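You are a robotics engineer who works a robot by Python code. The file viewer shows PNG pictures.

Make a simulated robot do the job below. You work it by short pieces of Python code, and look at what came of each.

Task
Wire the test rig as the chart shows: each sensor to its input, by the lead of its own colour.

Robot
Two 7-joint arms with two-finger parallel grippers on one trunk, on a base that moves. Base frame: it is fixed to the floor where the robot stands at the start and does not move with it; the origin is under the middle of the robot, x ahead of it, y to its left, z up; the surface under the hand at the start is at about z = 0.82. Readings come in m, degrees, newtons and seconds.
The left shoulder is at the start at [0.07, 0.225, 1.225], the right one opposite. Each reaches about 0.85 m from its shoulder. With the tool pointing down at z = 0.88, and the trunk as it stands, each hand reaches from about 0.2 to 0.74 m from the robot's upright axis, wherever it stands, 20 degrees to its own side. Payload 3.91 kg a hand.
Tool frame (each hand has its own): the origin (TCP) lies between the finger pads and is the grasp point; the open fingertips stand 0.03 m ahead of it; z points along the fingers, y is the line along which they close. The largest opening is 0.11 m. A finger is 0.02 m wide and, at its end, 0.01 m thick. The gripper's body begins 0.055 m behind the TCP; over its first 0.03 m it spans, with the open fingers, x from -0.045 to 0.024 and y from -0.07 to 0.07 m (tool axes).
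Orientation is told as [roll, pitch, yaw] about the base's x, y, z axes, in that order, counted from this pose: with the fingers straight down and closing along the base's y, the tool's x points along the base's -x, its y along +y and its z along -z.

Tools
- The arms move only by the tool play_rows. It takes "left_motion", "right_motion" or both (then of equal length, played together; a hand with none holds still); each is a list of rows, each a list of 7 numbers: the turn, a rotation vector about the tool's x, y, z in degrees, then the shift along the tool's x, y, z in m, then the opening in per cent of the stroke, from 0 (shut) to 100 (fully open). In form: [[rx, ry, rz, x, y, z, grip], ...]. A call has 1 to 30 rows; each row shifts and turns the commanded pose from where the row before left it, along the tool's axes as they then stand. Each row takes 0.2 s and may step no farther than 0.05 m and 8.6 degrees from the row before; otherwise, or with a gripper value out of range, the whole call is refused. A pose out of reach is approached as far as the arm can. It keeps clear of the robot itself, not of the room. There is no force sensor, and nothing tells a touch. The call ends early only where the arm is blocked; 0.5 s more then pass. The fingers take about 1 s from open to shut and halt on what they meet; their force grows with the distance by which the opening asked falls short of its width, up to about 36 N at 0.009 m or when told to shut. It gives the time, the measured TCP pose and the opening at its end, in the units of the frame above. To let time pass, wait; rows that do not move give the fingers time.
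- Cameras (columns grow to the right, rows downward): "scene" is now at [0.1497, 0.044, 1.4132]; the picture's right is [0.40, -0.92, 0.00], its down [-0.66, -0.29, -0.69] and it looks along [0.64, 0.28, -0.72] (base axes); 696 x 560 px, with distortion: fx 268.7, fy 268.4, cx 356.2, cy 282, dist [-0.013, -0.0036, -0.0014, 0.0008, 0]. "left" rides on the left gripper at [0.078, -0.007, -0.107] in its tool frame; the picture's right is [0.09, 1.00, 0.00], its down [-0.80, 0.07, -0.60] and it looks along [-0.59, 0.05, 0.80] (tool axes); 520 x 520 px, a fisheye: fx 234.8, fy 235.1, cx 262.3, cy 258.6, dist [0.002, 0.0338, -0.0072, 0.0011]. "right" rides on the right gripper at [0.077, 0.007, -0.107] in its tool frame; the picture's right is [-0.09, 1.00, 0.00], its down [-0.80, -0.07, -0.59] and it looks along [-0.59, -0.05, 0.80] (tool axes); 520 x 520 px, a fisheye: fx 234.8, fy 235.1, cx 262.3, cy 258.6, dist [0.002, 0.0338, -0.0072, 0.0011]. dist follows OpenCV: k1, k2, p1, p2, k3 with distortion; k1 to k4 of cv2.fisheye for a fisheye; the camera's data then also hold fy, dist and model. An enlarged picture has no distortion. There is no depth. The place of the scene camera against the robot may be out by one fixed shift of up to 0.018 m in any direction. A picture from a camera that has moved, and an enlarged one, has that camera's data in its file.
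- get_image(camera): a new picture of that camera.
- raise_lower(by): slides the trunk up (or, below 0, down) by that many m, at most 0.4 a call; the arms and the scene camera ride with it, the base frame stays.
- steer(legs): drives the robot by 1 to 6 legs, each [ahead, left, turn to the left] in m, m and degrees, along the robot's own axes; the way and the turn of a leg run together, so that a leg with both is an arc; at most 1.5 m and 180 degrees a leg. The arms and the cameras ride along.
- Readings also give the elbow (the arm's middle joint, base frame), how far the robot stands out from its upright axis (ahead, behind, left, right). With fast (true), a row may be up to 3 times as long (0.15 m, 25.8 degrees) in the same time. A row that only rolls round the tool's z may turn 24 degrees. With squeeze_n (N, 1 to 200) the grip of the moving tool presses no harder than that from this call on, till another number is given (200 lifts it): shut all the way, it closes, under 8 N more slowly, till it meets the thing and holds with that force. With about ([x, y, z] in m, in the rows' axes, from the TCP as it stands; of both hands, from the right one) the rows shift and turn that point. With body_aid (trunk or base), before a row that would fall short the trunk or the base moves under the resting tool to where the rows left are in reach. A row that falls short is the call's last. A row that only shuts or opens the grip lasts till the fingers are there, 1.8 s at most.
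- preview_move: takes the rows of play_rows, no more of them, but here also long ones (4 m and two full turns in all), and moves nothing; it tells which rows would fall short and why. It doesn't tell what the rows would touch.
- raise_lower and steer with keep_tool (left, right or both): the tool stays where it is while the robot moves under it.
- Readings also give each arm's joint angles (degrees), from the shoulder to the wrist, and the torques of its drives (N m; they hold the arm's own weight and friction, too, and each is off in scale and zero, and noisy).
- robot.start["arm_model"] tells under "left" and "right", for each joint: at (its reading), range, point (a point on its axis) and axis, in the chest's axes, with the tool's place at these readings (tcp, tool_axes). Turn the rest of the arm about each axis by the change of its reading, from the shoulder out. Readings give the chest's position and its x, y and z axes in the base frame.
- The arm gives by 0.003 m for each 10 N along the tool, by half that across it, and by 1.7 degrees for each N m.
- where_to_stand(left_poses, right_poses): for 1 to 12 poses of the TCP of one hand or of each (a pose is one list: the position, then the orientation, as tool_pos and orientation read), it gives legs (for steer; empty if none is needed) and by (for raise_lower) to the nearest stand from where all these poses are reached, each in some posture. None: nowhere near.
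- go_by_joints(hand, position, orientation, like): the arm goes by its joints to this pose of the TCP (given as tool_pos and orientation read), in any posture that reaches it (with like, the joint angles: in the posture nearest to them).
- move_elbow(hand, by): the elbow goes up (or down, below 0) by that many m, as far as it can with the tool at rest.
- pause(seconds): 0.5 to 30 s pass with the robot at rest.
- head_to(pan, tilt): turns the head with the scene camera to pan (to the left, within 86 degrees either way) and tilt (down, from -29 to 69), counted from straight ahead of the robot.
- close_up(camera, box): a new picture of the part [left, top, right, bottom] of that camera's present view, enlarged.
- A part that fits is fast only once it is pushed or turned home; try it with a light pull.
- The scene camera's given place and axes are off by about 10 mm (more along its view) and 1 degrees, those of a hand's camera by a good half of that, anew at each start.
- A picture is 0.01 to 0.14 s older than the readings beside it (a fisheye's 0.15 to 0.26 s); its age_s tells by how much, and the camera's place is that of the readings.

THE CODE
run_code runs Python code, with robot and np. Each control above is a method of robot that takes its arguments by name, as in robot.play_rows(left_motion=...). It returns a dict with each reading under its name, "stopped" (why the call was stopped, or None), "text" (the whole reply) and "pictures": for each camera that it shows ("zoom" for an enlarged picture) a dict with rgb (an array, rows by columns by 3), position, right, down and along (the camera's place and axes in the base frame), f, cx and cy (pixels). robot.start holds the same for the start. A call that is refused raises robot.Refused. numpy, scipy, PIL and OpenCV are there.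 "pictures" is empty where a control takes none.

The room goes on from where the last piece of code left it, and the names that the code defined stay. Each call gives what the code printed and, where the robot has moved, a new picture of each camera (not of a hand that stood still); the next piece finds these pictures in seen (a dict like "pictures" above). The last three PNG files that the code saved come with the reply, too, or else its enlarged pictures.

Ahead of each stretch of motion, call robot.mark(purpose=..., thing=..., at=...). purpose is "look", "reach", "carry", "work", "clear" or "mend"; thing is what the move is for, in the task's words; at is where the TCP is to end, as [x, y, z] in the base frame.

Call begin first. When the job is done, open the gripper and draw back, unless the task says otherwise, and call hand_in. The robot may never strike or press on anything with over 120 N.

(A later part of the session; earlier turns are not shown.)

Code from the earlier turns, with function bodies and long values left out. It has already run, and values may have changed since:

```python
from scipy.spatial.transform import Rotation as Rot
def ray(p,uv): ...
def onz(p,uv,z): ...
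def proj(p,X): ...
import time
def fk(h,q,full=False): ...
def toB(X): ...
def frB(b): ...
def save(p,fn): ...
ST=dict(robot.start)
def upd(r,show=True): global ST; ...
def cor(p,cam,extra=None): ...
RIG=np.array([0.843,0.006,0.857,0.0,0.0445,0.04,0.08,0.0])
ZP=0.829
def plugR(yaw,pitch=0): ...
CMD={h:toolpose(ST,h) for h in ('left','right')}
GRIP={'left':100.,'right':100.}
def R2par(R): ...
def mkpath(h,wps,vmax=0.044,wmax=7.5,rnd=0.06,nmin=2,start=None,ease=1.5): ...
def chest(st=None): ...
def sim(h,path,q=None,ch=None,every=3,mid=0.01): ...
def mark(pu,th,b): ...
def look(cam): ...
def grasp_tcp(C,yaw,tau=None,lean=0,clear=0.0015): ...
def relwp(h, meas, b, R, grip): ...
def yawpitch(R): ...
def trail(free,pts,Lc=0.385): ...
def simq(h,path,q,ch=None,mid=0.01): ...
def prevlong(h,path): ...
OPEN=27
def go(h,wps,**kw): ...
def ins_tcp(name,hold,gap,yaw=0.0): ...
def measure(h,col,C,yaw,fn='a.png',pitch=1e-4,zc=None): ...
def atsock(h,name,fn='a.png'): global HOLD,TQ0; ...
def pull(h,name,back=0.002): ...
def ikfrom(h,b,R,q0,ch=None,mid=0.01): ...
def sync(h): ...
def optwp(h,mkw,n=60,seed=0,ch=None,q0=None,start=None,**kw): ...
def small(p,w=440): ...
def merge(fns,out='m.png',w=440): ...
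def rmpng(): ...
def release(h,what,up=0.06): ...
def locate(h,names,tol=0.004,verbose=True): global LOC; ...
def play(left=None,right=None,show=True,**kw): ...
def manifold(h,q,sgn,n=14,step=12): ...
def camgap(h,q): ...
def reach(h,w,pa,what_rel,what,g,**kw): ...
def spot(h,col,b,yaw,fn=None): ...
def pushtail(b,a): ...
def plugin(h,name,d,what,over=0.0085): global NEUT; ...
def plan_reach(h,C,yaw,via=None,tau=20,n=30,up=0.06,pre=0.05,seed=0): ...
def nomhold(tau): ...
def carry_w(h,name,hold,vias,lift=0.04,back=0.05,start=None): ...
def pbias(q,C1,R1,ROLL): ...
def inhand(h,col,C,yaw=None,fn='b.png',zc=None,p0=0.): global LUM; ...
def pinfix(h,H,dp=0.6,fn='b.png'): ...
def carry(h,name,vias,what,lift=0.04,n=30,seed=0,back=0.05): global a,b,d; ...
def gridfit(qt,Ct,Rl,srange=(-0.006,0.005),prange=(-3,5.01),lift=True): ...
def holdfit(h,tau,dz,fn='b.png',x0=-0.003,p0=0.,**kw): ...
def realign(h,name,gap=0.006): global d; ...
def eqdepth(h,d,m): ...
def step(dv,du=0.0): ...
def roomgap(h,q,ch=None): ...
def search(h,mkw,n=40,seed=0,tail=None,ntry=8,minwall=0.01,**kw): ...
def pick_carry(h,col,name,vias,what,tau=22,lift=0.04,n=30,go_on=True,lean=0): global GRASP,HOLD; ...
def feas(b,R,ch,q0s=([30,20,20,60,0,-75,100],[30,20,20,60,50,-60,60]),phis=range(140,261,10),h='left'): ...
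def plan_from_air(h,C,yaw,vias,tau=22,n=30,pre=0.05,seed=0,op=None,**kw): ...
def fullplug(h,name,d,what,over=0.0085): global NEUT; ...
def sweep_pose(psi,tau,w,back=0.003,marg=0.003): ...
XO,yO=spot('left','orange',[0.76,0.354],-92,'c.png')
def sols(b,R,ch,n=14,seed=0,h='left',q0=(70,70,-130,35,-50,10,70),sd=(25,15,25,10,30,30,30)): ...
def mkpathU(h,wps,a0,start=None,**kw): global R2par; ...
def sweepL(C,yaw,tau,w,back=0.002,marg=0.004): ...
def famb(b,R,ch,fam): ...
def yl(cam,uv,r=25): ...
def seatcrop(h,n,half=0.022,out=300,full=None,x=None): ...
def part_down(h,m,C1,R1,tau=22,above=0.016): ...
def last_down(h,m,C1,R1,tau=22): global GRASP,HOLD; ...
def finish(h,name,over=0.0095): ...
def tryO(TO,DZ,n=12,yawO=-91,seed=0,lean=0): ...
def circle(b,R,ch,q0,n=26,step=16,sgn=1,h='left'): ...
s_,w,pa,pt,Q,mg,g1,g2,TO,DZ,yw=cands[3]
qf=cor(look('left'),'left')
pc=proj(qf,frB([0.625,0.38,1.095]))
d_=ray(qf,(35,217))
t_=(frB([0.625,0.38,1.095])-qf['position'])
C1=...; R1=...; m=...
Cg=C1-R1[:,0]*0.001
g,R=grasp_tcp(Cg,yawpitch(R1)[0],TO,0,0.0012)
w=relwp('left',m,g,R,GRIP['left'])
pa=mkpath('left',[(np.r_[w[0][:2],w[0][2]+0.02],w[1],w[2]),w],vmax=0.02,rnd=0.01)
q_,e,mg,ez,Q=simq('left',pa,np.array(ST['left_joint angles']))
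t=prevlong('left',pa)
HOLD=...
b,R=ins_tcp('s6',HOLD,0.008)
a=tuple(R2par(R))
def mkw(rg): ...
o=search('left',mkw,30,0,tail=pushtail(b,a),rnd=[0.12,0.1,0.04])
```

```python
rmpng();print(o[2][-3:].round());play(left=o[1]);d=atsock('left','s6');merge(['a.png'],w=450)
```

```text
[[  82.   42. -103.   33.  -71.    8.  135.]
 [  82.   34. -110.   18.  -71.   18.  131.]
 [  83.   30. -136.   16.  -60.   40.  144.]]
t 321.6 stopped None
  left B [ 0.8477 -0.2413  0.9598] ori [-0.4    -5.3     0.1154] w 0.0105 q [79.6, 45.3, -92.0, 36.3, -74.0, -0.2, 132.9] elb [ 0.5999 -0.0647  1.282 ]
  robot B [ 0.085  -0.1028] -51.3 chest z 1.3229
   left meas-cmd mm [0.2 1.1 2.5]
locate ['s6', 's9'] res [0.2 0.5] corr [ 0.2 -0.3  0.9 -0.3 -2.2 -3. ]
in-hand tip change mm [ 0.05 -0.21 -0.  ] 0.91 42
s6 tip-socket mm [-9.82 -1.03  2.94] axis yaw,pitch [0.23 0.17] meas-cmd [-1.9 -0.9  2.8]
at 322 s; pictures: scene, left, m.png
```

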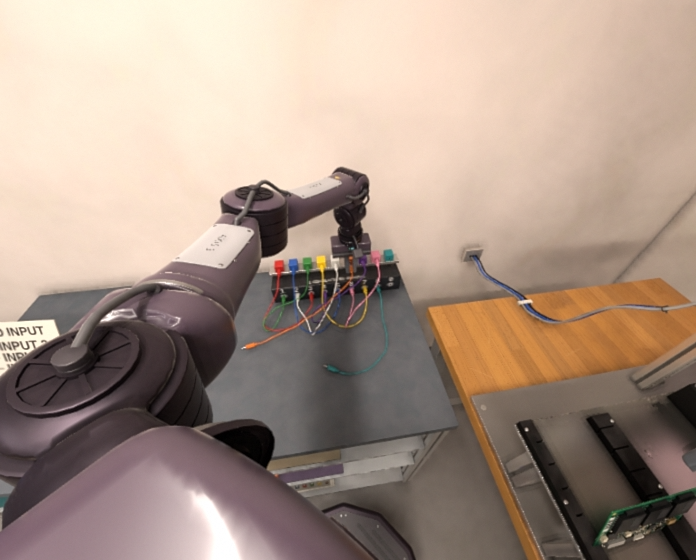

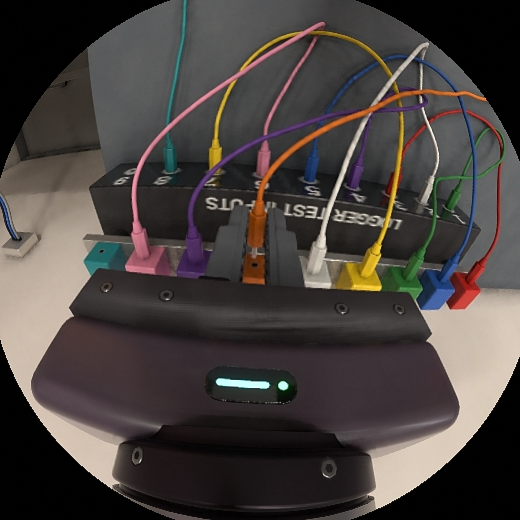

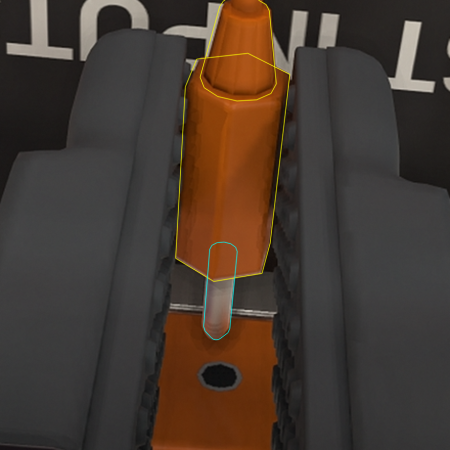

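```python
p_,R_=CMD['left'];a_=plugR(RIG[3])[:,0];lat=frB([0,-d[1],-d[2]]);gap=-d[0]
pp=[(p_+lat+a_*s,R_,0.) for s in np.linspace(0.002,gap+0.0139+0.012,9)]
print(prevlong('left',pp)[:300]);sim('left',pp,every=1)
d_again=atsock('left','s6')
```

```text
every row is in reach
0 [ 0.85  -0.241  0.954] [ 80.  43. -95.  32. -73.   3. 132.] elb [ 0.6  -0.08  1.28] 0.0
1 [ 0.854 -0.241  0.954] [ 80.  41. -98.  29. -72.   5. 131.] elb [ 0.6  -0.09  1.28] 0.0
2 [ 0.858 -0.241  0.954] [  81.   39. -101.   26.  -72.    8.  131.] elb [ 0.59 -0.1   1.28] 0.0
3 [ 0.862 -0.241  0.954] [  81.   37. -104.   22.  -71.   12.  130.] elb [ 0.59 -0.11  1.28] 0.0
4 [ 0.866 -0.241  0.954] [  81.   34. -111.   18.  -70.   18.  131.] elb [ 0.59 -0.12  1.28] 0.0
5 [ 0.871 -0.241  0.954] [  82.   33. -120.   18.  -67.   26.  135.] elb [ 0.58 -0.13  1.28] 0.0
6 [ 0.875 -0.241  0.954] [  83.   32. -128.   18.  -63.   33.  139.] elb [ 0.58 -0.13  1.28] 0.0
7 [ 0.879 -0.241  0.954] [  83.   31. -134.   17.  -60.   38.  143.] elb [ 0.58 -0.13  1.28] 0.0
8 [ 0.883 -0.241  0.954] [  83.   30. -139.   17.  -57.   42.  146.] elb [ 0.58 -0.14  1.27] 0.0
locate ['s6', 's9'] res [0.2 0.5] corr [ 0.2 -0.3  0.9 -0.3 -2.2 -3. ]
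in-hand tip change mm [ 0.06 -0.21 -0.01] 0.91 42
s6 tip-socket mm [-9.82 -1.03  2.94] axis yaw,pitch [0.23 0.17] meas-cmd [-1.9 -0.9  2.8]
at 322 s; pictures: scene, a.png
```

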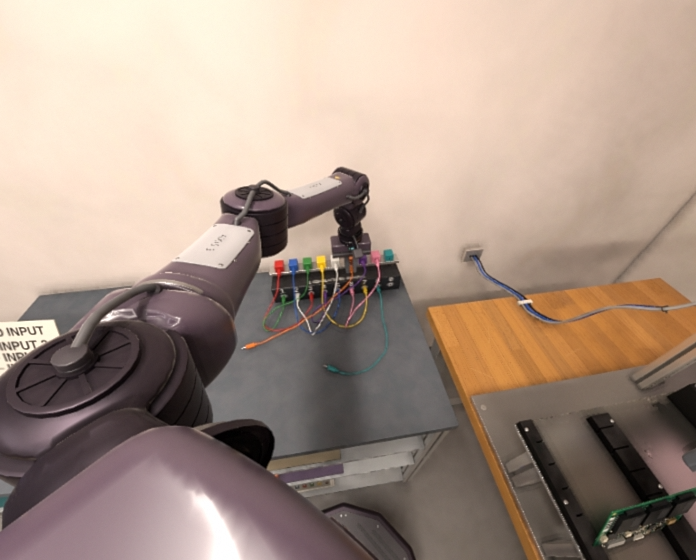

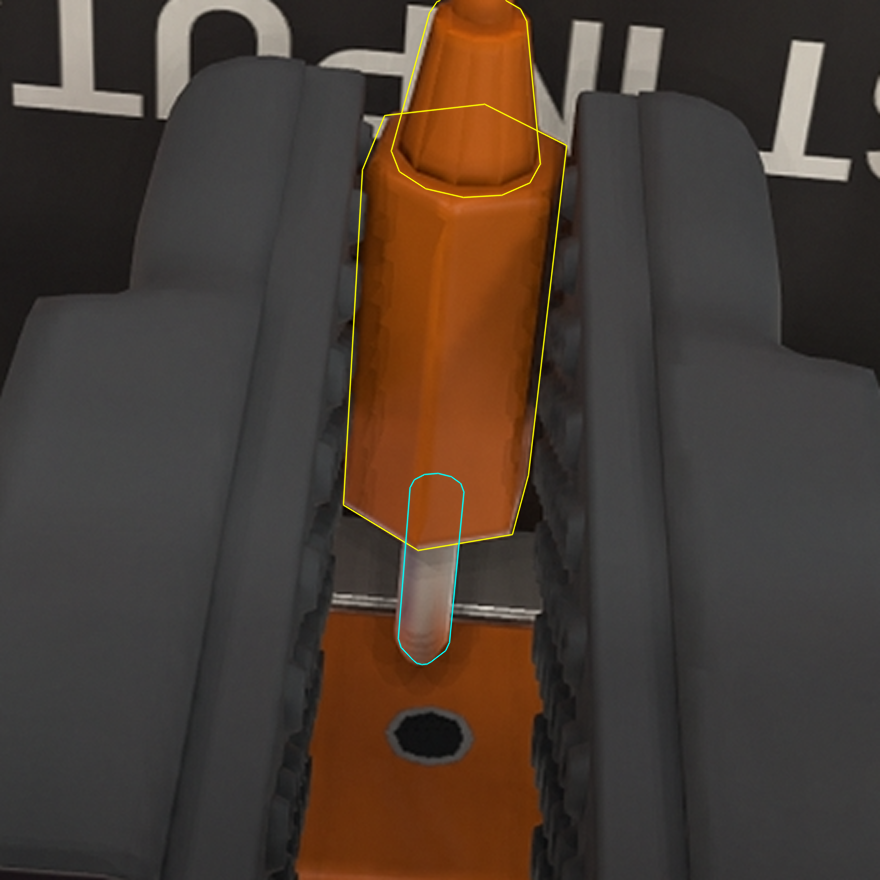

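```python
rmpng();mark('work','orange plug into the orange sensor',toB(p_+lat+a_*(gap+0.0139)))
play(left=[(p_+lat+a_*s,R_,0.) for s in np.array([0.3,0.7,1])*(gap-0.003)],show=False)
d=atsock('left','s6');merge(['a.png'],w=450)
```

```text
locate ['i9', 's6', 's9'] res [2.7 0.5 1. ] corr [-0.5  0.  -0.7 -1.6 -0.3 -0.7]
in-hand tip change mm [ 0.11 -0.2  -0.01] 0.68 43
s6 tip-socket mm [-0.73 -0.3   0.18] axis yaw,pitch [0.29 0.18] meas-cmd [ 0.4 -1.2  3. ]
at 323 s; pictures: scene, left, m.png
```

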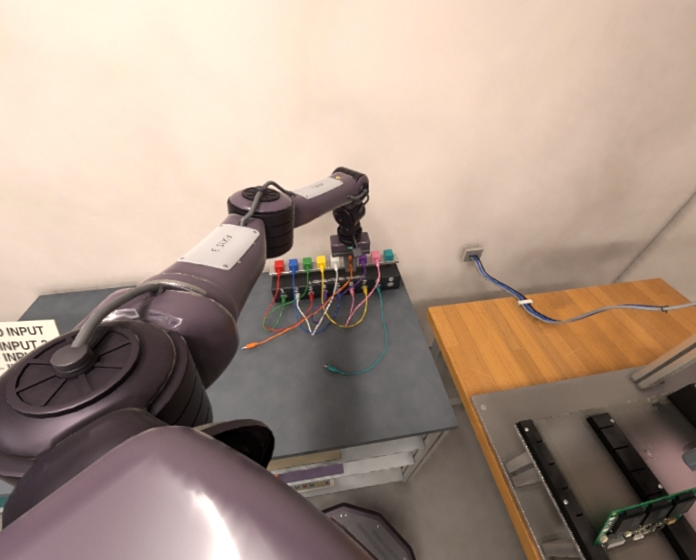

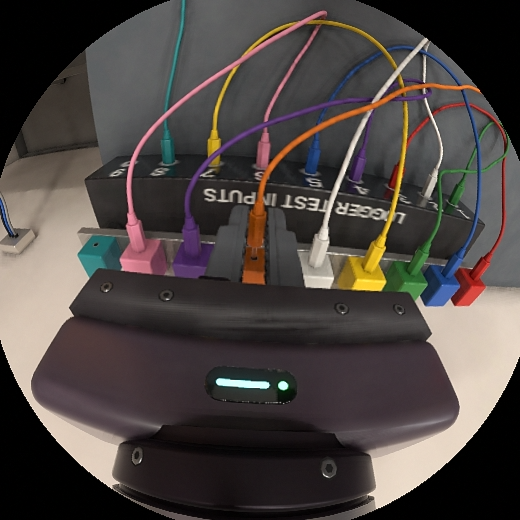

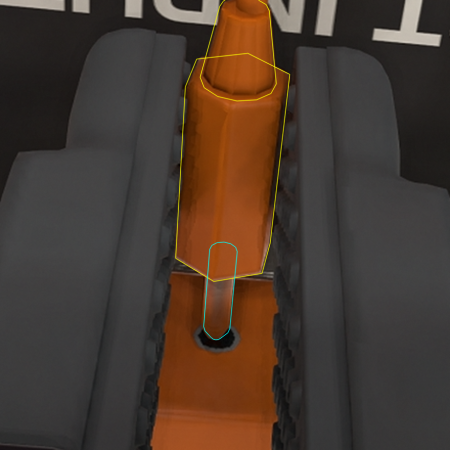

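```python
d[0]=-0.0014;d[2]=0.0004;fullplug('left','s6',d,'orange plug into the orange sensor',over=0.0095)
```

```text
s6 tip-socket mm [4.48 0.26 0.37] axis yaw,pitch [ 0.2  -0.21] meas-cmd [-1.2 -1.   3.8]
   F [ 4.7 -0.   1.2] n 2
s6 tip-socket mm [14.25  0.55 -0.  ] axis yaw,pitch [ 0.56 -1.18] meas-cmd [-8.8 -1.1  4. ]
   F [17.9 -1.8  7.3] n 1
   depth with the pin on the axis 14.25
s6 tip-socket mm [14.37  0.2  -0.46] axis yaw,pitch [0.53 0.15] meas-cmd [ 2.7 -1.2  2.8]
   F [-1.6  2.5  4.3] n 1
   depth with the pin on the axis 13.95
SEATED s6 [85.6, 38.5, -117.2, 28.4, -67.0, 20.4, 137.9]
at 326 s; pictures: scene, left, m.png
```

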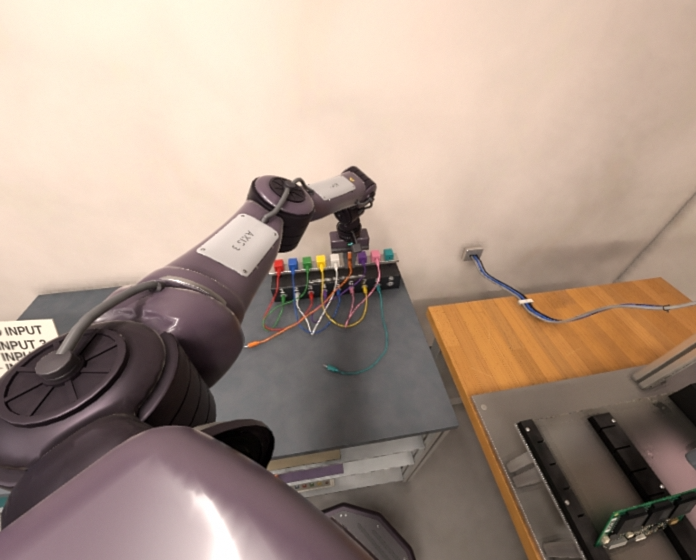

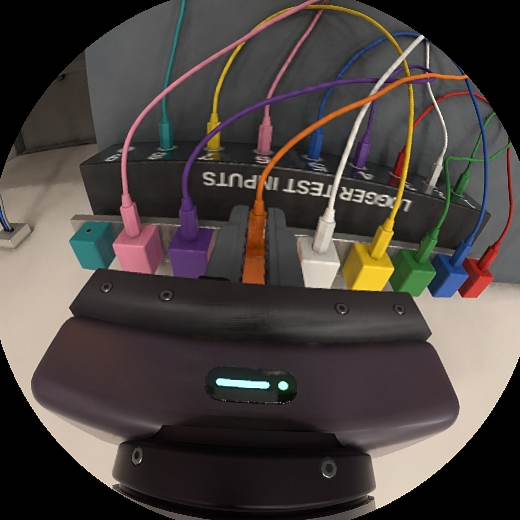

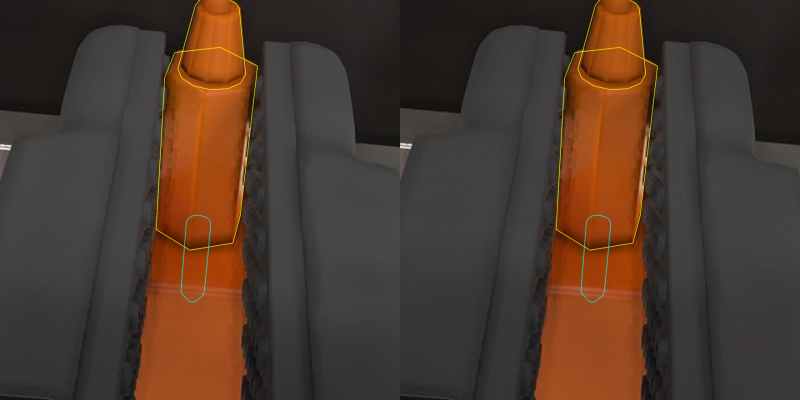

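```python
rmpng();p=cor(look('scene'),'scene');LUM=False
X,yaw=spot('scene','orange',toB(onz(p,(252,345),ZP)),105,'a.png');merge(['a.png'],w=330)
b0=toB(CMD['left'][0]);q0=np.array(ST['left_joint angles']);c0,Rc0=chest()
def lowpath(q,h='left',ch=None,sgn=1,n=40,step=8):
    c_,Rc=ch or chest();q=np.array(q,float);p,R=fk(h,q);d0=None;out=[]
    for i in range(n):
        for k in range(2):
            pp,RR,Pj,A=fk(h,q,True);J=np.r_[np.cross(A,pp-Pj).T,0.3*A.T];nv=np.linalg.svd(J)[2][-1]
            nv*=np.sign(nv[2])*sgn if d0 is None else np.sign(nv@d0);d0=nv
            e=np.r_[p-pp,0.3*Rot.from_matrix(R@RR.T).as_rotvec()];q=q+nv*step/2+np.degrees(np.linalg.pinv(J)@e)
        out.append(np.r_[q,(c_+Rc@fk(h,q,True)[2][3])[2]])
    return np.array(out)
for dzt in (0,0.04):
  for dd,aa in (([0,0,0.05],(0,22,0)),([0,0,0.05],(10,30,0)),([0.01,0.0,0.05],(0,30,10))):
    ch=(c0+[0,0,dzt],Rc0);st=(CMD['left'][0]+[0,0,dzt],CMD['left'][1])
    pa=mkpath('left',[(b0+dd,aa,OPEN)],start=st);q_,e,mg,ez,Q=simq('left',pa,q0,ch);L=lowpath(q_,ch=ch);k=L[:,7].argmin()
    print(dzt,dd,aa,q_.round(),'q5 min',L[:k,4].min().round(),'monotone',(np.diff(L[:k,7])<0.001).all(),L[k].round(2))
```

```text
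orange [0.6895 0.0702 0.8254] 104.6 0.59
0 [0, 0, 0.05] (0, 22, 0) [  94.   55. -112.   62.  -63.   -8.  150.] q5 min -77.0 monotone True [ 30.19  21.51  14.32  72.86   3.07 -88.57  26.47   1.09]
0 [0, 0, 0.05] (10, 30, 0) [  90.   54. -106.   65.  -66.  -22.  161.] q5 min -74.0 monotone True [ 27.49  25.27   2.59  74.85  20.33 -85.19  29.8    1.09]
0 [0.01, 0.0, 0.05] (0, 30, 10) [  95.   48. -118.   59.  -65.  -16.  151.] q5 min -73.0 monotone True [ 30.61  27.55  -2.77  70.27  22.37 -85.42  17.54   1.1 ]
0.04 [0, 0, 0.05] (0, 22, 0) [  89.   53. -112.   59.  -58.   -8.  150.] q5 min -69.0 monotone True [ 28.92  19.84  13.93  68.89   9.38 -82.97  21.39   1.12]
0.04 [0, 0, 0.05] (10, 30, 0) [  84.   53. -106.   61.  -61.  -22.  160.] q5 min -66.0 monotone True [ 26.88  22.08   3.33  70.1   26.21 -78.91  24.35   1.12]
0.04 [0.01, 0.0, 0.05] (0, 30, 10) [  89.   46. -118.   56.  -60.  -16.  152.] q5 min -66.0 monotone True [ 29.98  24.41  -1.97  65.29  27.28 -79.2   13.31   1.13]
at 326 s; pictures: m.png
```

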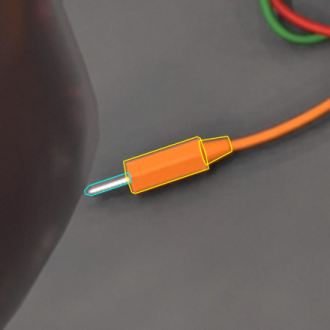

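```python
rmpng();release('left','orange plug in the orange sensor',0.055)
g,_=grasp_tcp(X,yaw,22);mark('reach','orange lead, free plug',g)
r=go('left',[(b0+[-0.003,0,0.028],(0,8,0),OPEN),(b0+[-0.003,0,0.052],(8,28,0),OPEN)],rnd=0.012)
if r:
    r=upd(robot.move_elbow(hand='left',by=float(1.098-ST['left_elbow'][2])));sync('left')
    g,o=plan_from_air('left',X,yaw,[[0.76,-0.07,1.01]],n=50)
```

```text
t 329.6 stopped None
  left B [ 0.8643 -0.2409  1.0099] ori [ -0.3    -28.       8.4154] w 0.0293 q [94.3, 55.4, -111.7, 66.9, -65.0, -17.4, 161.4] elb [ 0.6033 -0.0122  1.3242]
  robot B [ 0.085  -0.1028] -51.3 chest z 1.3211
   left meas-cmd mm [0.1 0.2 4. ]
t 332.6 stopped None
  left B [ 0.8641 -0.2409  1.0096] ori [ -0.3    -27.9      8.4154] w 0.0293 q [32.9, 33.5, 6.8, 68.9, -57.7, -82.3, 97.8] elb [ 0.5306 -0.0315  1.121 ]
  robot B [ 0.085  -0.1028] -51.3 chest z 1.3222
path 16 rows, margin 5 camgap 0.141 elbow z 1.03 chart,wall [0.288 0.138] q end [  -6.   14.   48.   95.  -23. -110.  129.] [[54.0, 21.0, -9.0], [100.0, 27.0, -5.0], [105.0, 22.0, 0.0]]
at 333 s; pictures: scene, left
```

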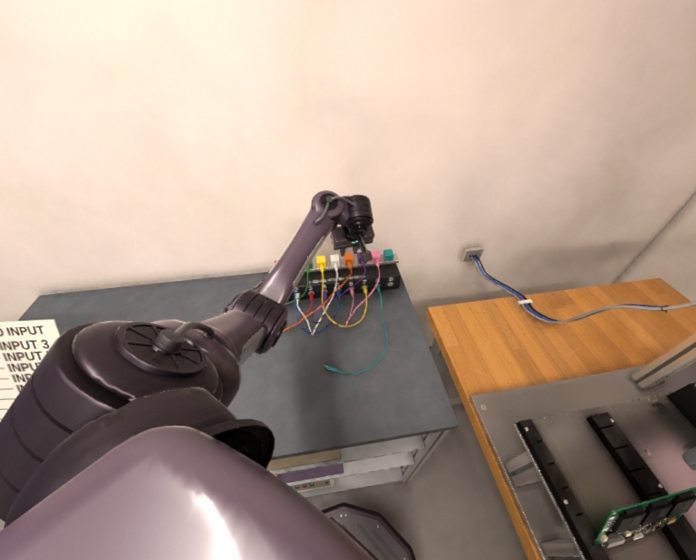

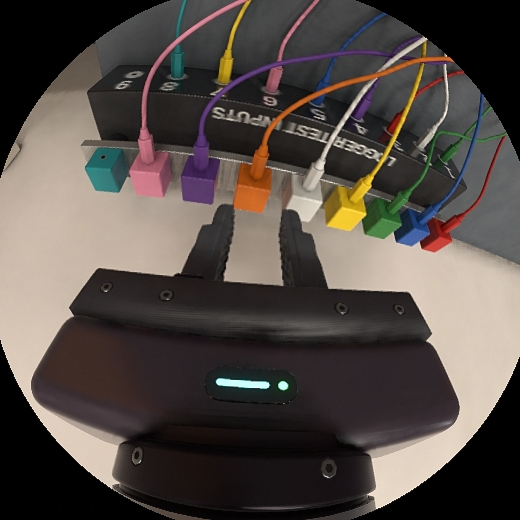

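```python
rmpng();play(left=o[1]);time.sleep(0.6);m,C1,R1,ROLL,q=measure('left','orange',X,yaw);merge(['a.png'],w=400)
```

```text
t 336.3 stopped None
  left B [0.6923 0.0595 0.9023] ori [ -0.3    -22.2    104.9154] w 0.0293 q [-2.2, 11.9, 53.2, 94.3, -37.6, -111.1, 138.3] elb [0.3659 0.0294 1.0304]
  robot B [ 0.085  -0.1028] -51.3 chest z 1.3219
   left meas-cmd mm [-0.7  2.6 -0.1]
locate [] res None corr [-0.  -0.  -0.  -0.4  0.9  0.3]
plug [0.6878 0.0703 0.8254] [105.  -0.] roll 14 med 0.23 185 22 | free z [0.6869 0.0732 0.8215] [105.1   2.3] 0.29
tool z true/read/cam/cmd [0.9016 0.9023 0.901  0.9024]
at 336 s; pictures: scene, left, m.png
```

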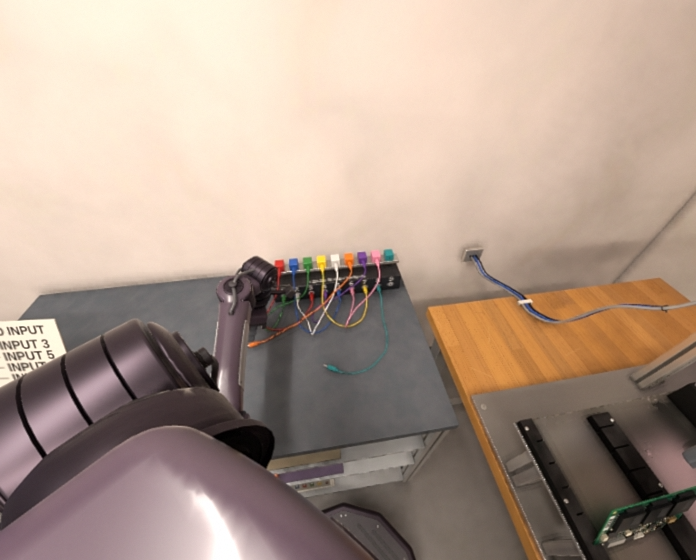

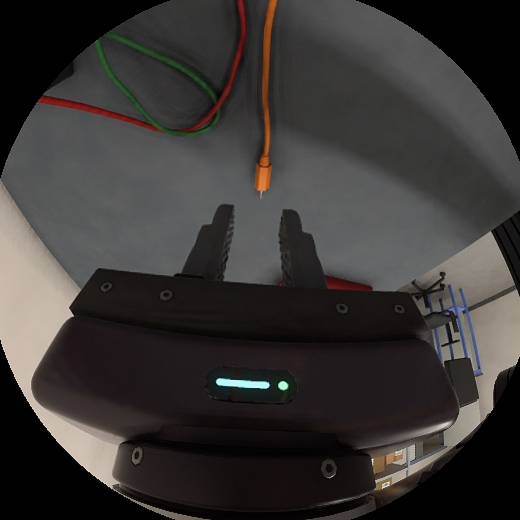

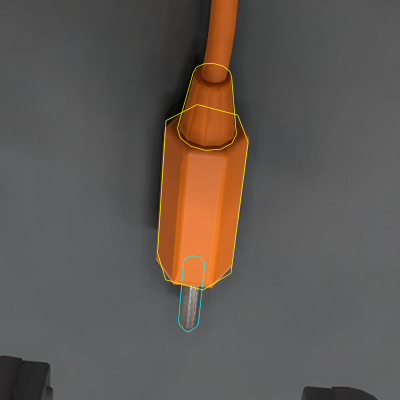

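```python
rmpng();pick_carry('left','orange','i9',None,'',tau=22,go_on=False)
```

```text
t 338.8 stopped None
  left B [0.6921 0.0562 0.8535] ori [  0.3    -22.1    104.6154] w 0.0105 q [-4.6, 14.0, 49.4, 86.8, -38.9, -103.6, 144.1] elb [0.3673 0.0467 1.0371]
  robot B [ 0.085  -0.1028] -51.3 chest z 1.3218
   left meas-cmd mm [-0.1  1.   0.5]
locate [] res None corr [-0.  -0.  -0.   1.3  0.  -0.1]
tool z true/read/cam/cmd [0.8535 0.8535 0.8534 0.853 ]
grid [(54, -0.6, 0.0, 56), (54, -0.6, 0.0, 4), (54, -0.8, 0.5, 0), (54, -0.6, 0.0, 0)]
hold centre [-0.0025 -0.0001  0.0312] pitch 0.2 roll 57 tip [-0.0263 -0.0001  0.0408] 0.55 21
at 339 s; pictures: scene, left, b.png
```

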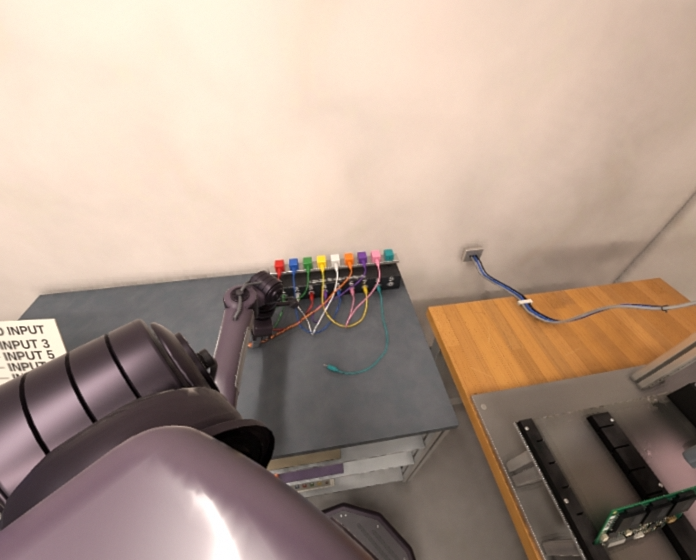

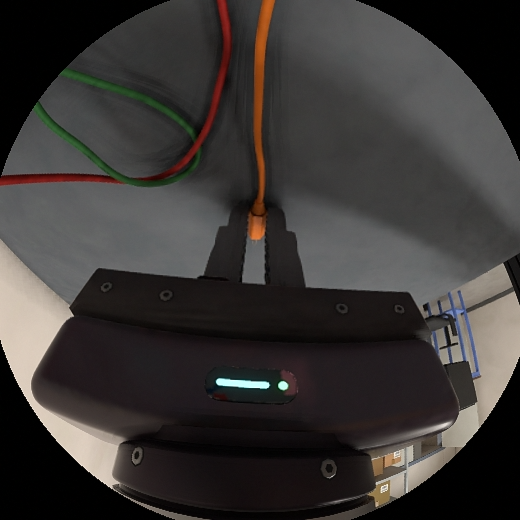

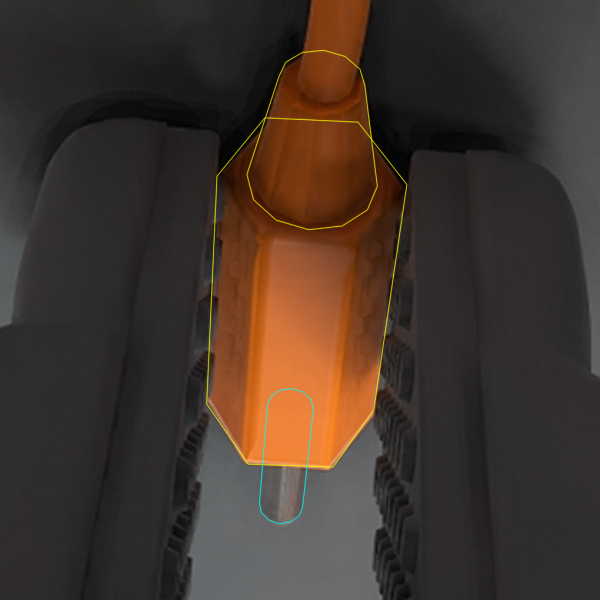

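```python
rmpng();carry('left','i9',[[0.675,-0.08,0.99],[0.69,-0.33,0.97]],'orange lead, free plug to input 9',lift=0.035,n=60)
```

```text
path 22 rows, margin 7 camgap 0.155 elbow z 1.04 chart,wall [0.259 0.173] q end [ 49.  25. -31.  38. -41. -59.  99.] [[105.0, 28.0, -8.0], [52.0, 46.0, -17.0], [38.0, 29.0, -10.0], [0.0, 33.0, -4.0], [0.0, 22.0, -0.0]]
t 343.7 stopped None
  left B [ 0.8034 -0.3774  0.8775] ori [  0.1    -21.9     -0.2846] w 0.0105 q [48.5, 26.8, -33.0, 41.0, -45.0, -58.3, 104.1] elb [ 0.5366 -0.109   1.1528]
  robot B [ 0.085  -0.1028] -51.3 chest z 1.3216
   left meas-cmd mm [1.6 0.  0.1]
locate ['i9'] res [0.] corr [-0.1  0.  -0.   0.3  0.8  0.1]
in-hand tip change mm [-0.25  0.29  0.1 ] 0.98 20
i9 tip-socket mm [-5.17  0.16  0.52] axis yaw,pitch [-0.15  0.22] meas-cmd [1.7 0.2 0.4]
at 344 s; pictures: scene, left, m.png
```

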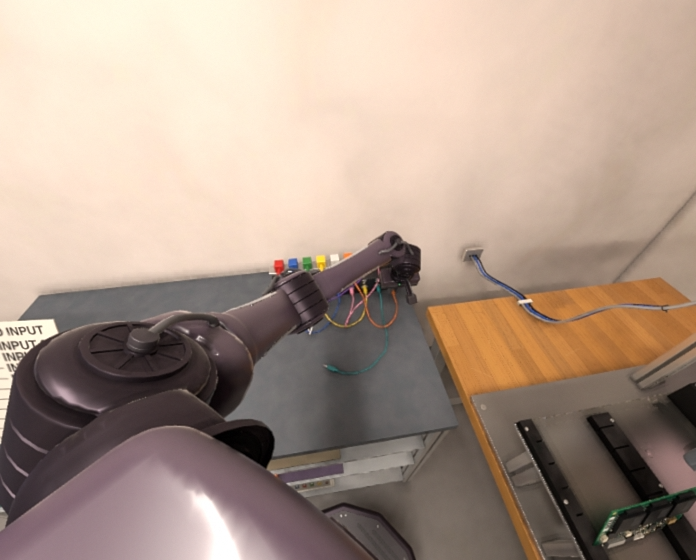

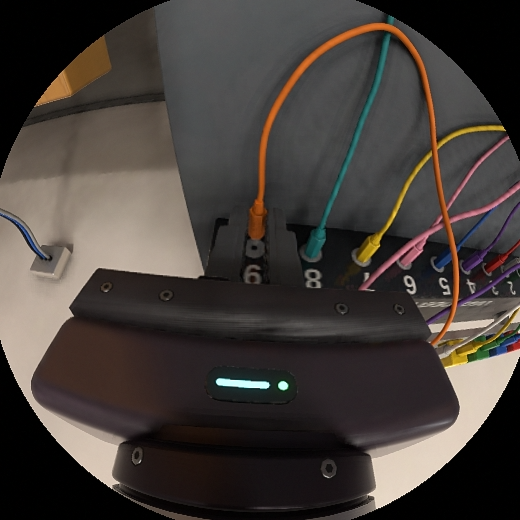

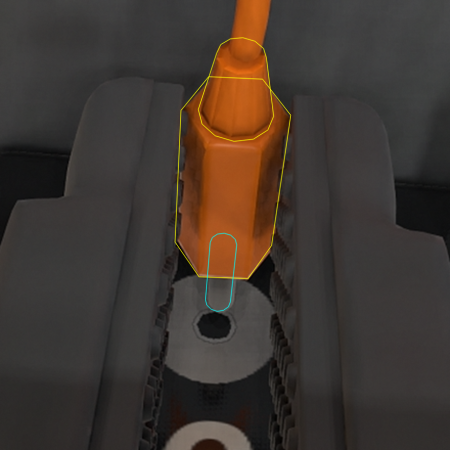

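```python
rmpng();ims=[seatcrop('left',n,out=400) for n in ['i8','i7','i5']];save(np.hstack(ims),'m.png')
p_,R_=CMD['left'];print(prevlong('left',[(p_+a_*s,R_,0.) for s in np.linspace(0.002,0.032,6)])[:200])
```

```text
every row is in reach
at 344 s; pictures: scene, m.png
```

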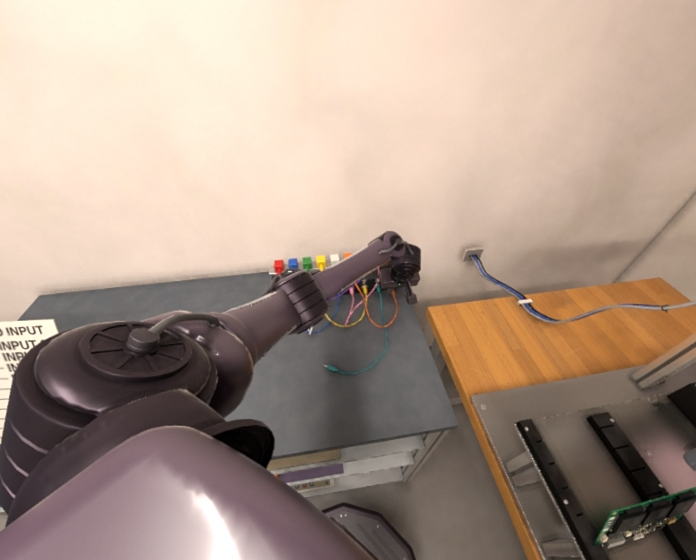

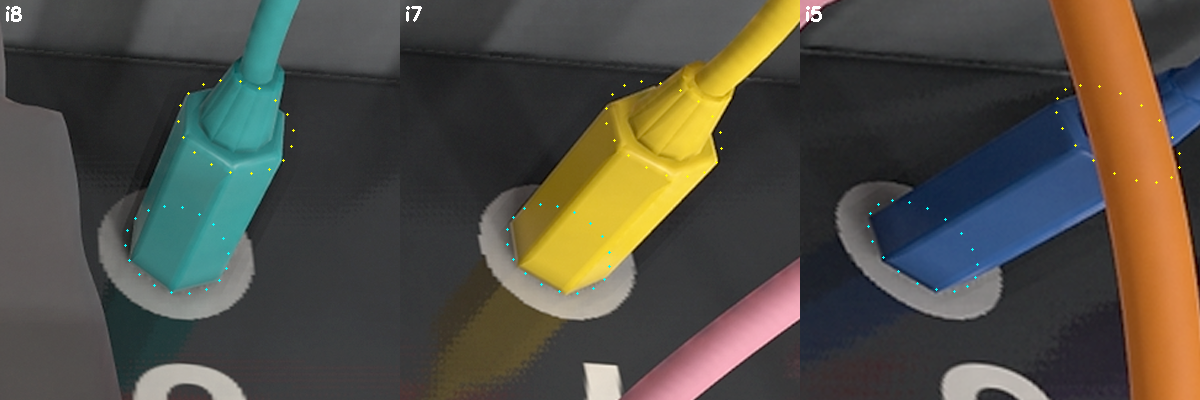

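```python
fullplug('left','i9',d,'orange plug into input 9',over=0.0095)
```

```text
i9 tip-socket mm [ 3.3  -0.49  0.16] axis yaw,pitch [-0.07  0.27] meas-cmd [-0.5 -0.3  0.5]
   F [ 3.1 -0.9 -2.2] n 0
i9 tip-socket mm [14.17 -0.01 -0.39] axis yaw,pitch [-0.28 -0.77] meas-cmd [-7.   0.1  0.7]
   F [19.2 -3.8 -2.1] n 0
   depth with the pin on the axis 13.63
i9 tip-socket mm [13.38 -0.67 -0.05] axis yaw,pitch [-0.07  0.48] meas-cmd [ 3.6 -0.4  0.1]
   F [-6.8  2.3  0.2] n 0
   depth with the pin on the axis 13.3
SEATED i9 [51.4, 25.8, -33.9, 35.1, -41.6, -55.8, 99.7]
at 347 s; pictures: scene, left, m.png
```

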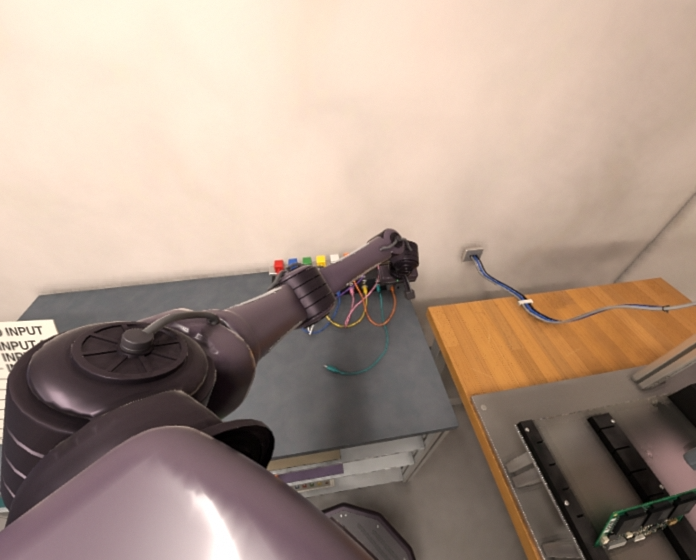

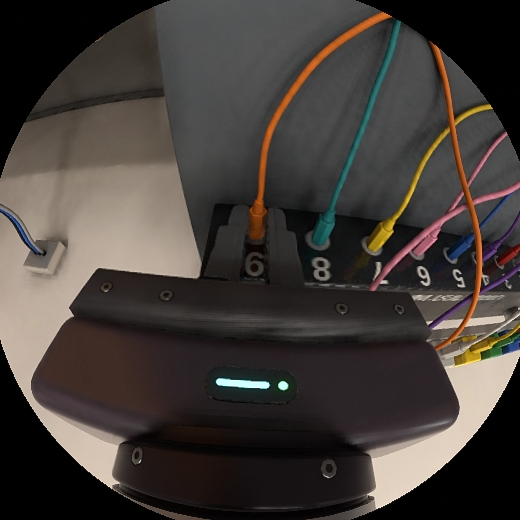

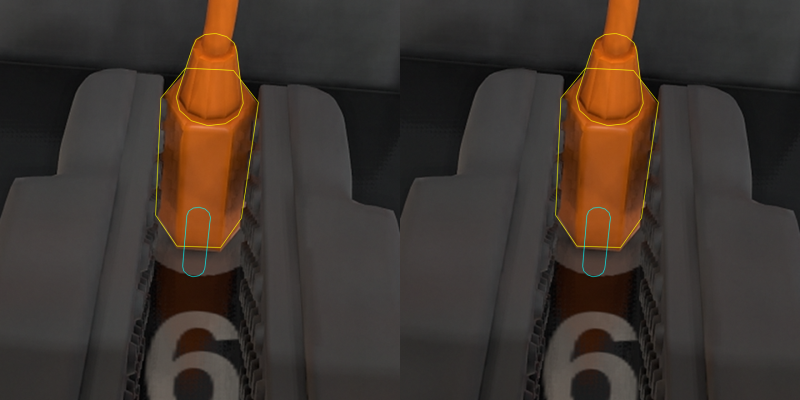

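```python
rmpng();p=cor(look('scene'),'scene');LUM=False
X,yaw=spot('scene','teal',toB(onz(p,(332,369),ZP)),59,'b.png')
g,o=plan_reach('left',X,yaw,via=[0.68,-0.30,0.965],tau=22,up=0.075,n=50,pre=0.04)
if o:
    reach('left',o[0],o[1],'orange plug in input 9','teal lead, free plug',g)
    time.sleep(0.6);m,C1,R1,ROLL,q=measure('left','teal',X,yaw);merge(['a.png'],w=400)
```

```text
teal [ 0.5802 -0.1515  0.8254] 58.3 0.21
path 13 rows, margin 5 camgap 0.153 elbow z 1.02 chart,wall [0.336 0.187] q end [ -11.    7.   13.  111.  -42. -110.  138.] [[0.0, 30.0, 0.0], [25.0, 21.0, -3.0], [55.0, 23.0, -7.0], [58.0, 22.0, 0.0]]
t 351.1 stopped None
  left B [ 0.5707 -0.1607  0.8927] ori [ -0.4    -22.3     58.3154] w 0.0298 q [-11.0, 5.2, 14.2, 111.6, -46.3, -110.2, 141.2] elb [0.3034 0.0356 1.0241]
  robot B [ 0.085  -0.1028] -51.3 chest z 1.3212
   left meas-cmd mm [-2.3  2.6  0.3]
locate [] res None corr [-0.  -0.  -0.   0.5  0.9 -0.6]
plug [ 0.58   -0.1493  0.8254] [59. -0.] roll 19 med 0.22 185 21 | free z [ 0.5815 -0.1469  0.8221] [59.  2.] 0.24
tool z true/read/cam/cmd [0.8917 0.8927 0.8906 0.8924]
at 351 s; pictures: scene, left, b.png, m.png
```

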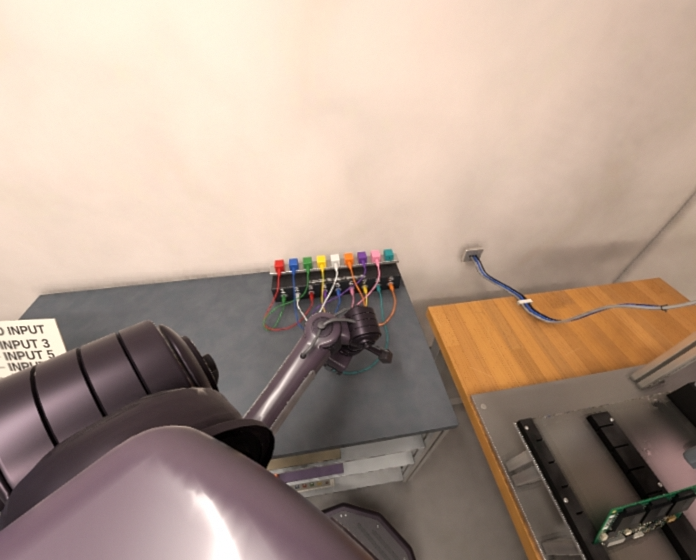

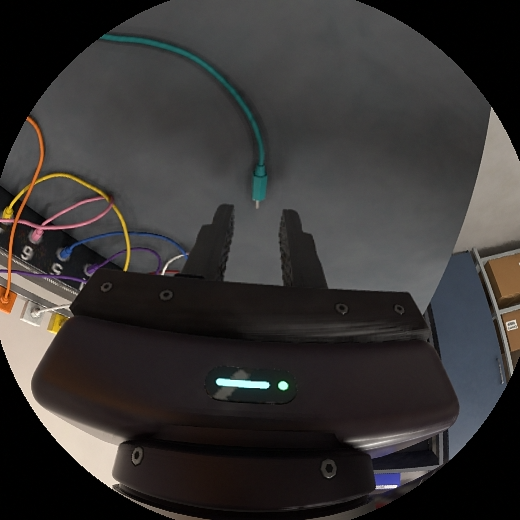

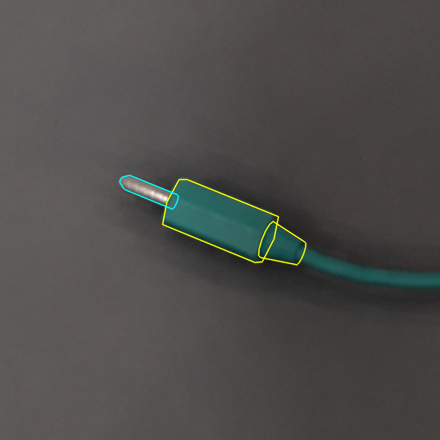

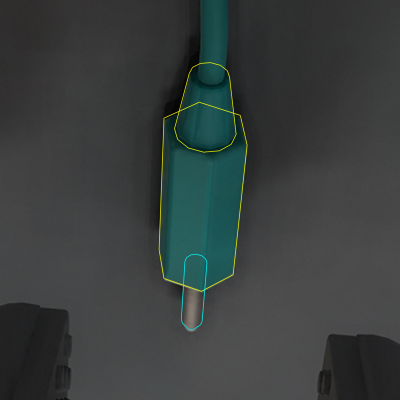

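```python
rmpng();pick_carry('left','teal','s9',None,'',tau=22,go_on=False)
```

```text
t 354.0 stopped None
  left B [ 0.575  -0.1624  0.8529] ori [  0.5    -22.2     58.7154] w 0.0107 q [-11.1, 10.1, 10.4, 104.6, -45.1, -104.1, 145.7] elb [0.3267 0.0478 1.0254]
  robot B [ 0.085  -0.1028] -51.3 chest z 1.3212
   left meas-cmd mm [ 0.3  1.  -0. ]
locate [] res None corr [-0.  -0.  -0.  -0.6  0.8 -0.3]
tool z true/read/cam/cmd [0.852  0.8529 0.8511 0.8529]
grid [(45, -1.2, 0.5, 20), (42, -1.0, 0.0, 20), (42, -1.6, 0.5, 12), (42, -1.2, 0.5, 16)]
hold centre [-0.0019 -0.0001  0.0294] pitch 0.5 roll 24 tip [-0.0257  0.0002  0.0389] 0.62 14
at 354 s; pictures: scene, left, b.png
```

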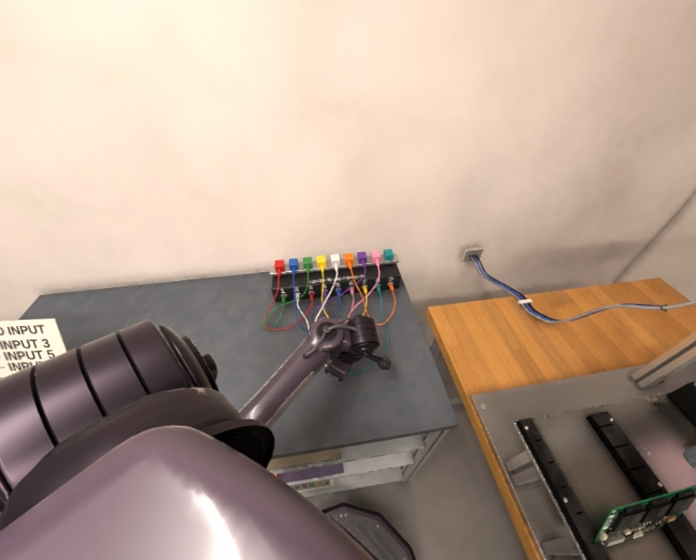

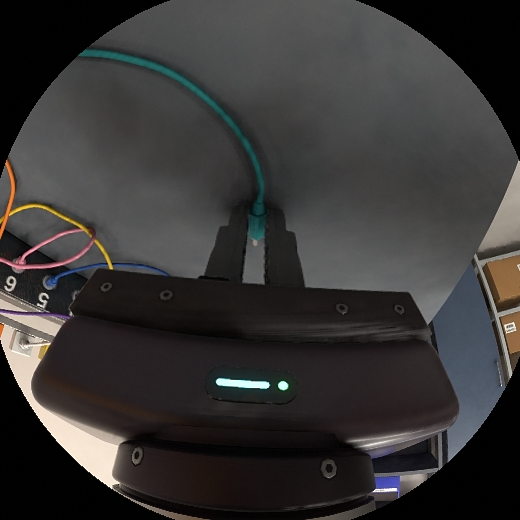

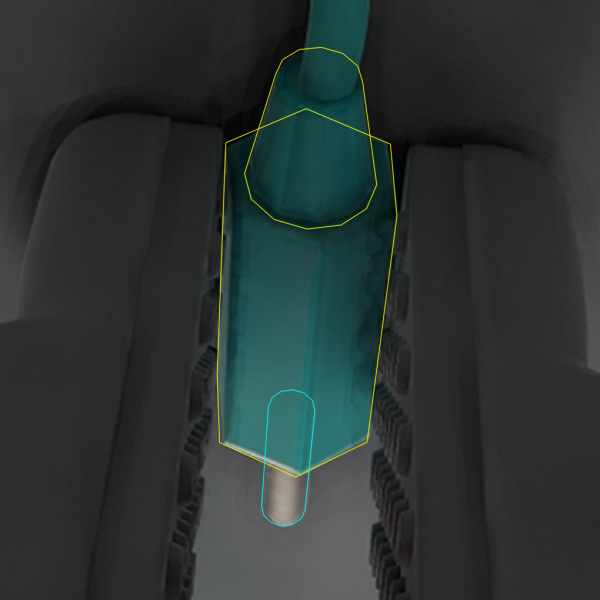

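```python
rmpng();carry('left','s9',[[0.68,-0.32,0.985]],'teal lead, free plug to the teal sensor',lift=0.03,n=70)
```

```text
path 14 rows, margin 8 camgap 0.148 elbow z 1.03 chart,wall [0.316 0.131] q end [ 56.  26. -21.  36. -45. -66.  91.] [[59.0, 29.0, -7.0], [32.0, 27.0, -15.0], [-0.0, 29.0, 5.0], [-0.0, 22.0, -0.0]]
t 357.8 stopped None
  left B [ 0.8449 -0.376   0.9586] ori [  0.2    -21.9     -0.5846] w 0.0107 q [52.8, 26.2, -18.8, 41.0, -45.6, -68.9, 91.7] elb [ 0.5487 -0.1174  1.1752]
  robot B [ 0.085  -0.1028] -51.3 chest z 1.3205
   left meas-cmd mm [1.9 1.2 0.7]
locate ['s9'] res [0.] corr [ 0.1  0.   0.   0.2 -0.1 -0.1]
in-hand tip change mm [-0.1   0.07  0.04] 0.64 20
s9 tip-socket mm [-5.37  1.18  0.05] axis yaw,pitch [-0.08  0.22] meas-cmd [ 1.5  1.2 -0.1]
at 358 s; pictures: scene, left, m.png
```

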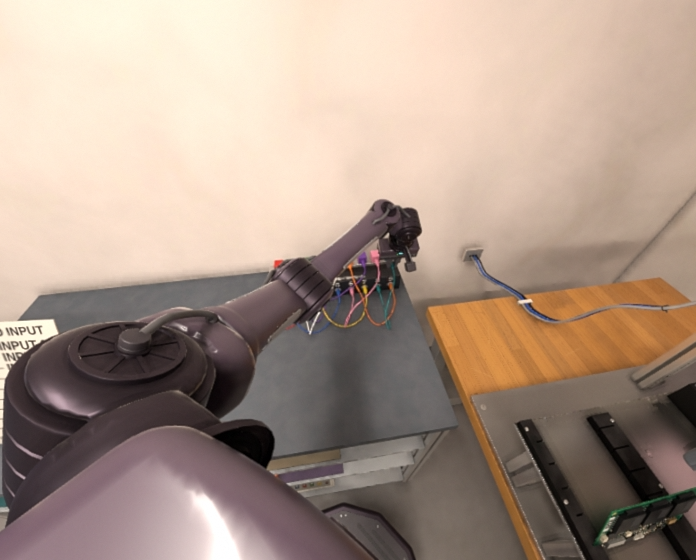

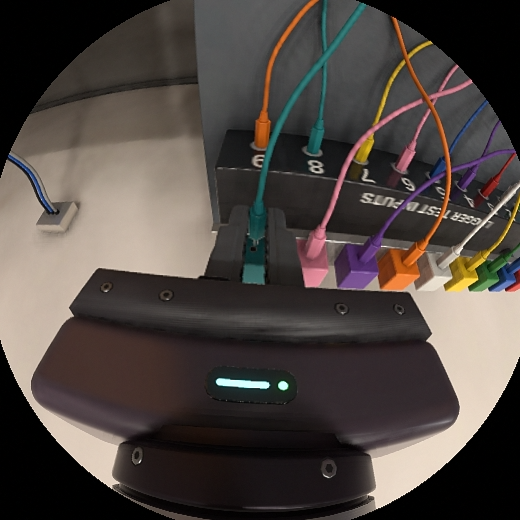

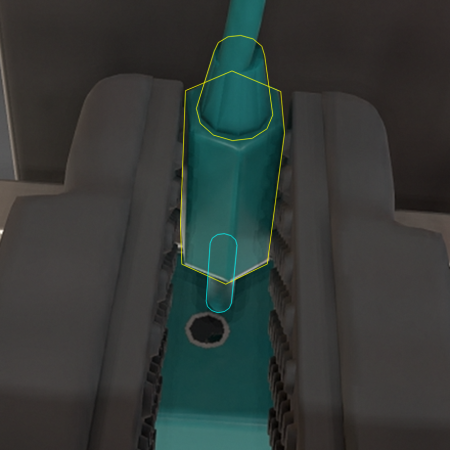

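```python
rmpng();ims=[seatcrop('left',n) for n in ['s8','s7','s6','s5','i9','i8','i7','i6']];save(np.vstack([np.hstack(ims[:4]),np.hstack(ims[4:])]),'m.png')
p_,R_=CMD['left'];print(prevlong('left',[(p_+a_*s,R_,0.) for s in np.linspace(0.002,0.032,6)])[:200])
```

```text
every row is in reach
at 358 s; pictures: scene, m.png
```

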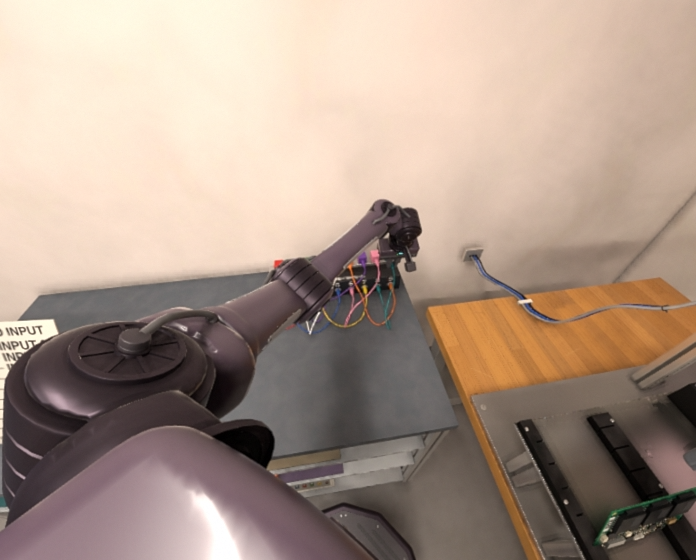

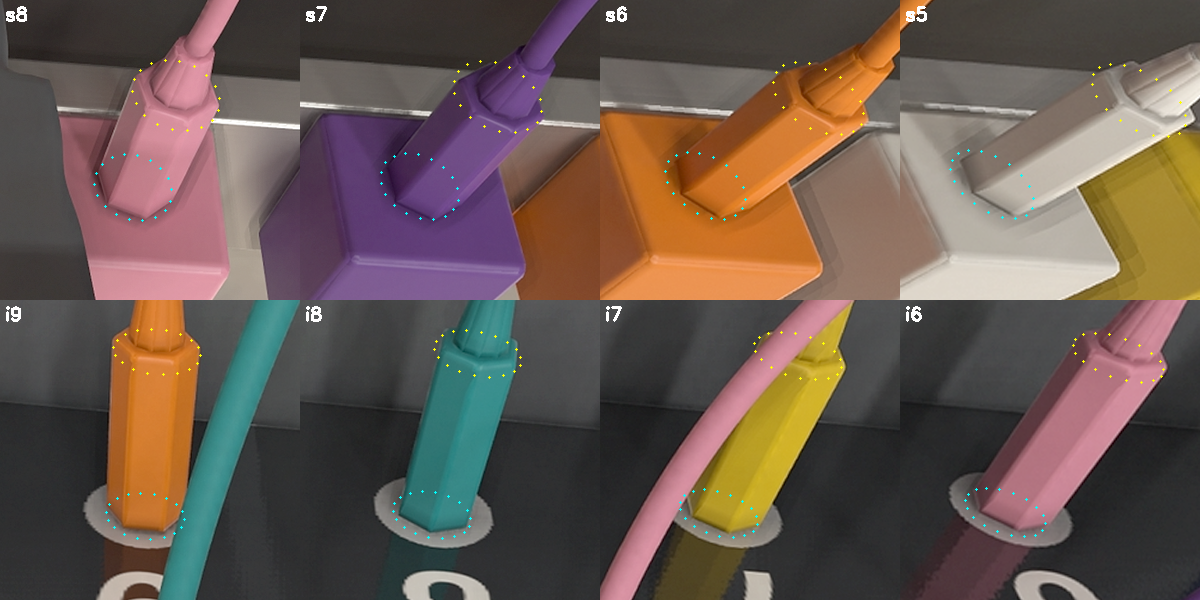

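```python
d[0]=-0.0049;d[2]=-0.00035;fullplug('left','s9',d,'teal plug into the teal sensor',over=0.0098)
```

```text
s9 tip-socket mm [ 3.06 -0.16  0.83] axis yaw,pitch [0.19 0.25] meas-cmd [-0.5  0.8  0.3]
   F [ 3.6 -2.6 -2.1] n 0
s9 tip-socket mm [13.3   0.17  0.21] axis yaw,pitch [ 0.05 -0.63] meas-cmd [-8.   1.   0.3]
   F [19.4 -5.6 -1.9] n 0
   depth with the pin on the axis 13.6
s9 tip-socket mm [13.87 -0.41  0.11] axis yaw,pitch [0.1 0.4] meas-cmd [ 4.4  0.7 -0.5]
   F [-4.  -0.8 -0.7] n 0
   depth with the pin on the axis 14.03
SEATED s9 [56.7, 25.6, -21.1, 34.2, -41.0, -66.0, 86.8]
at 361 s; pictures: scene, left, m.png
```

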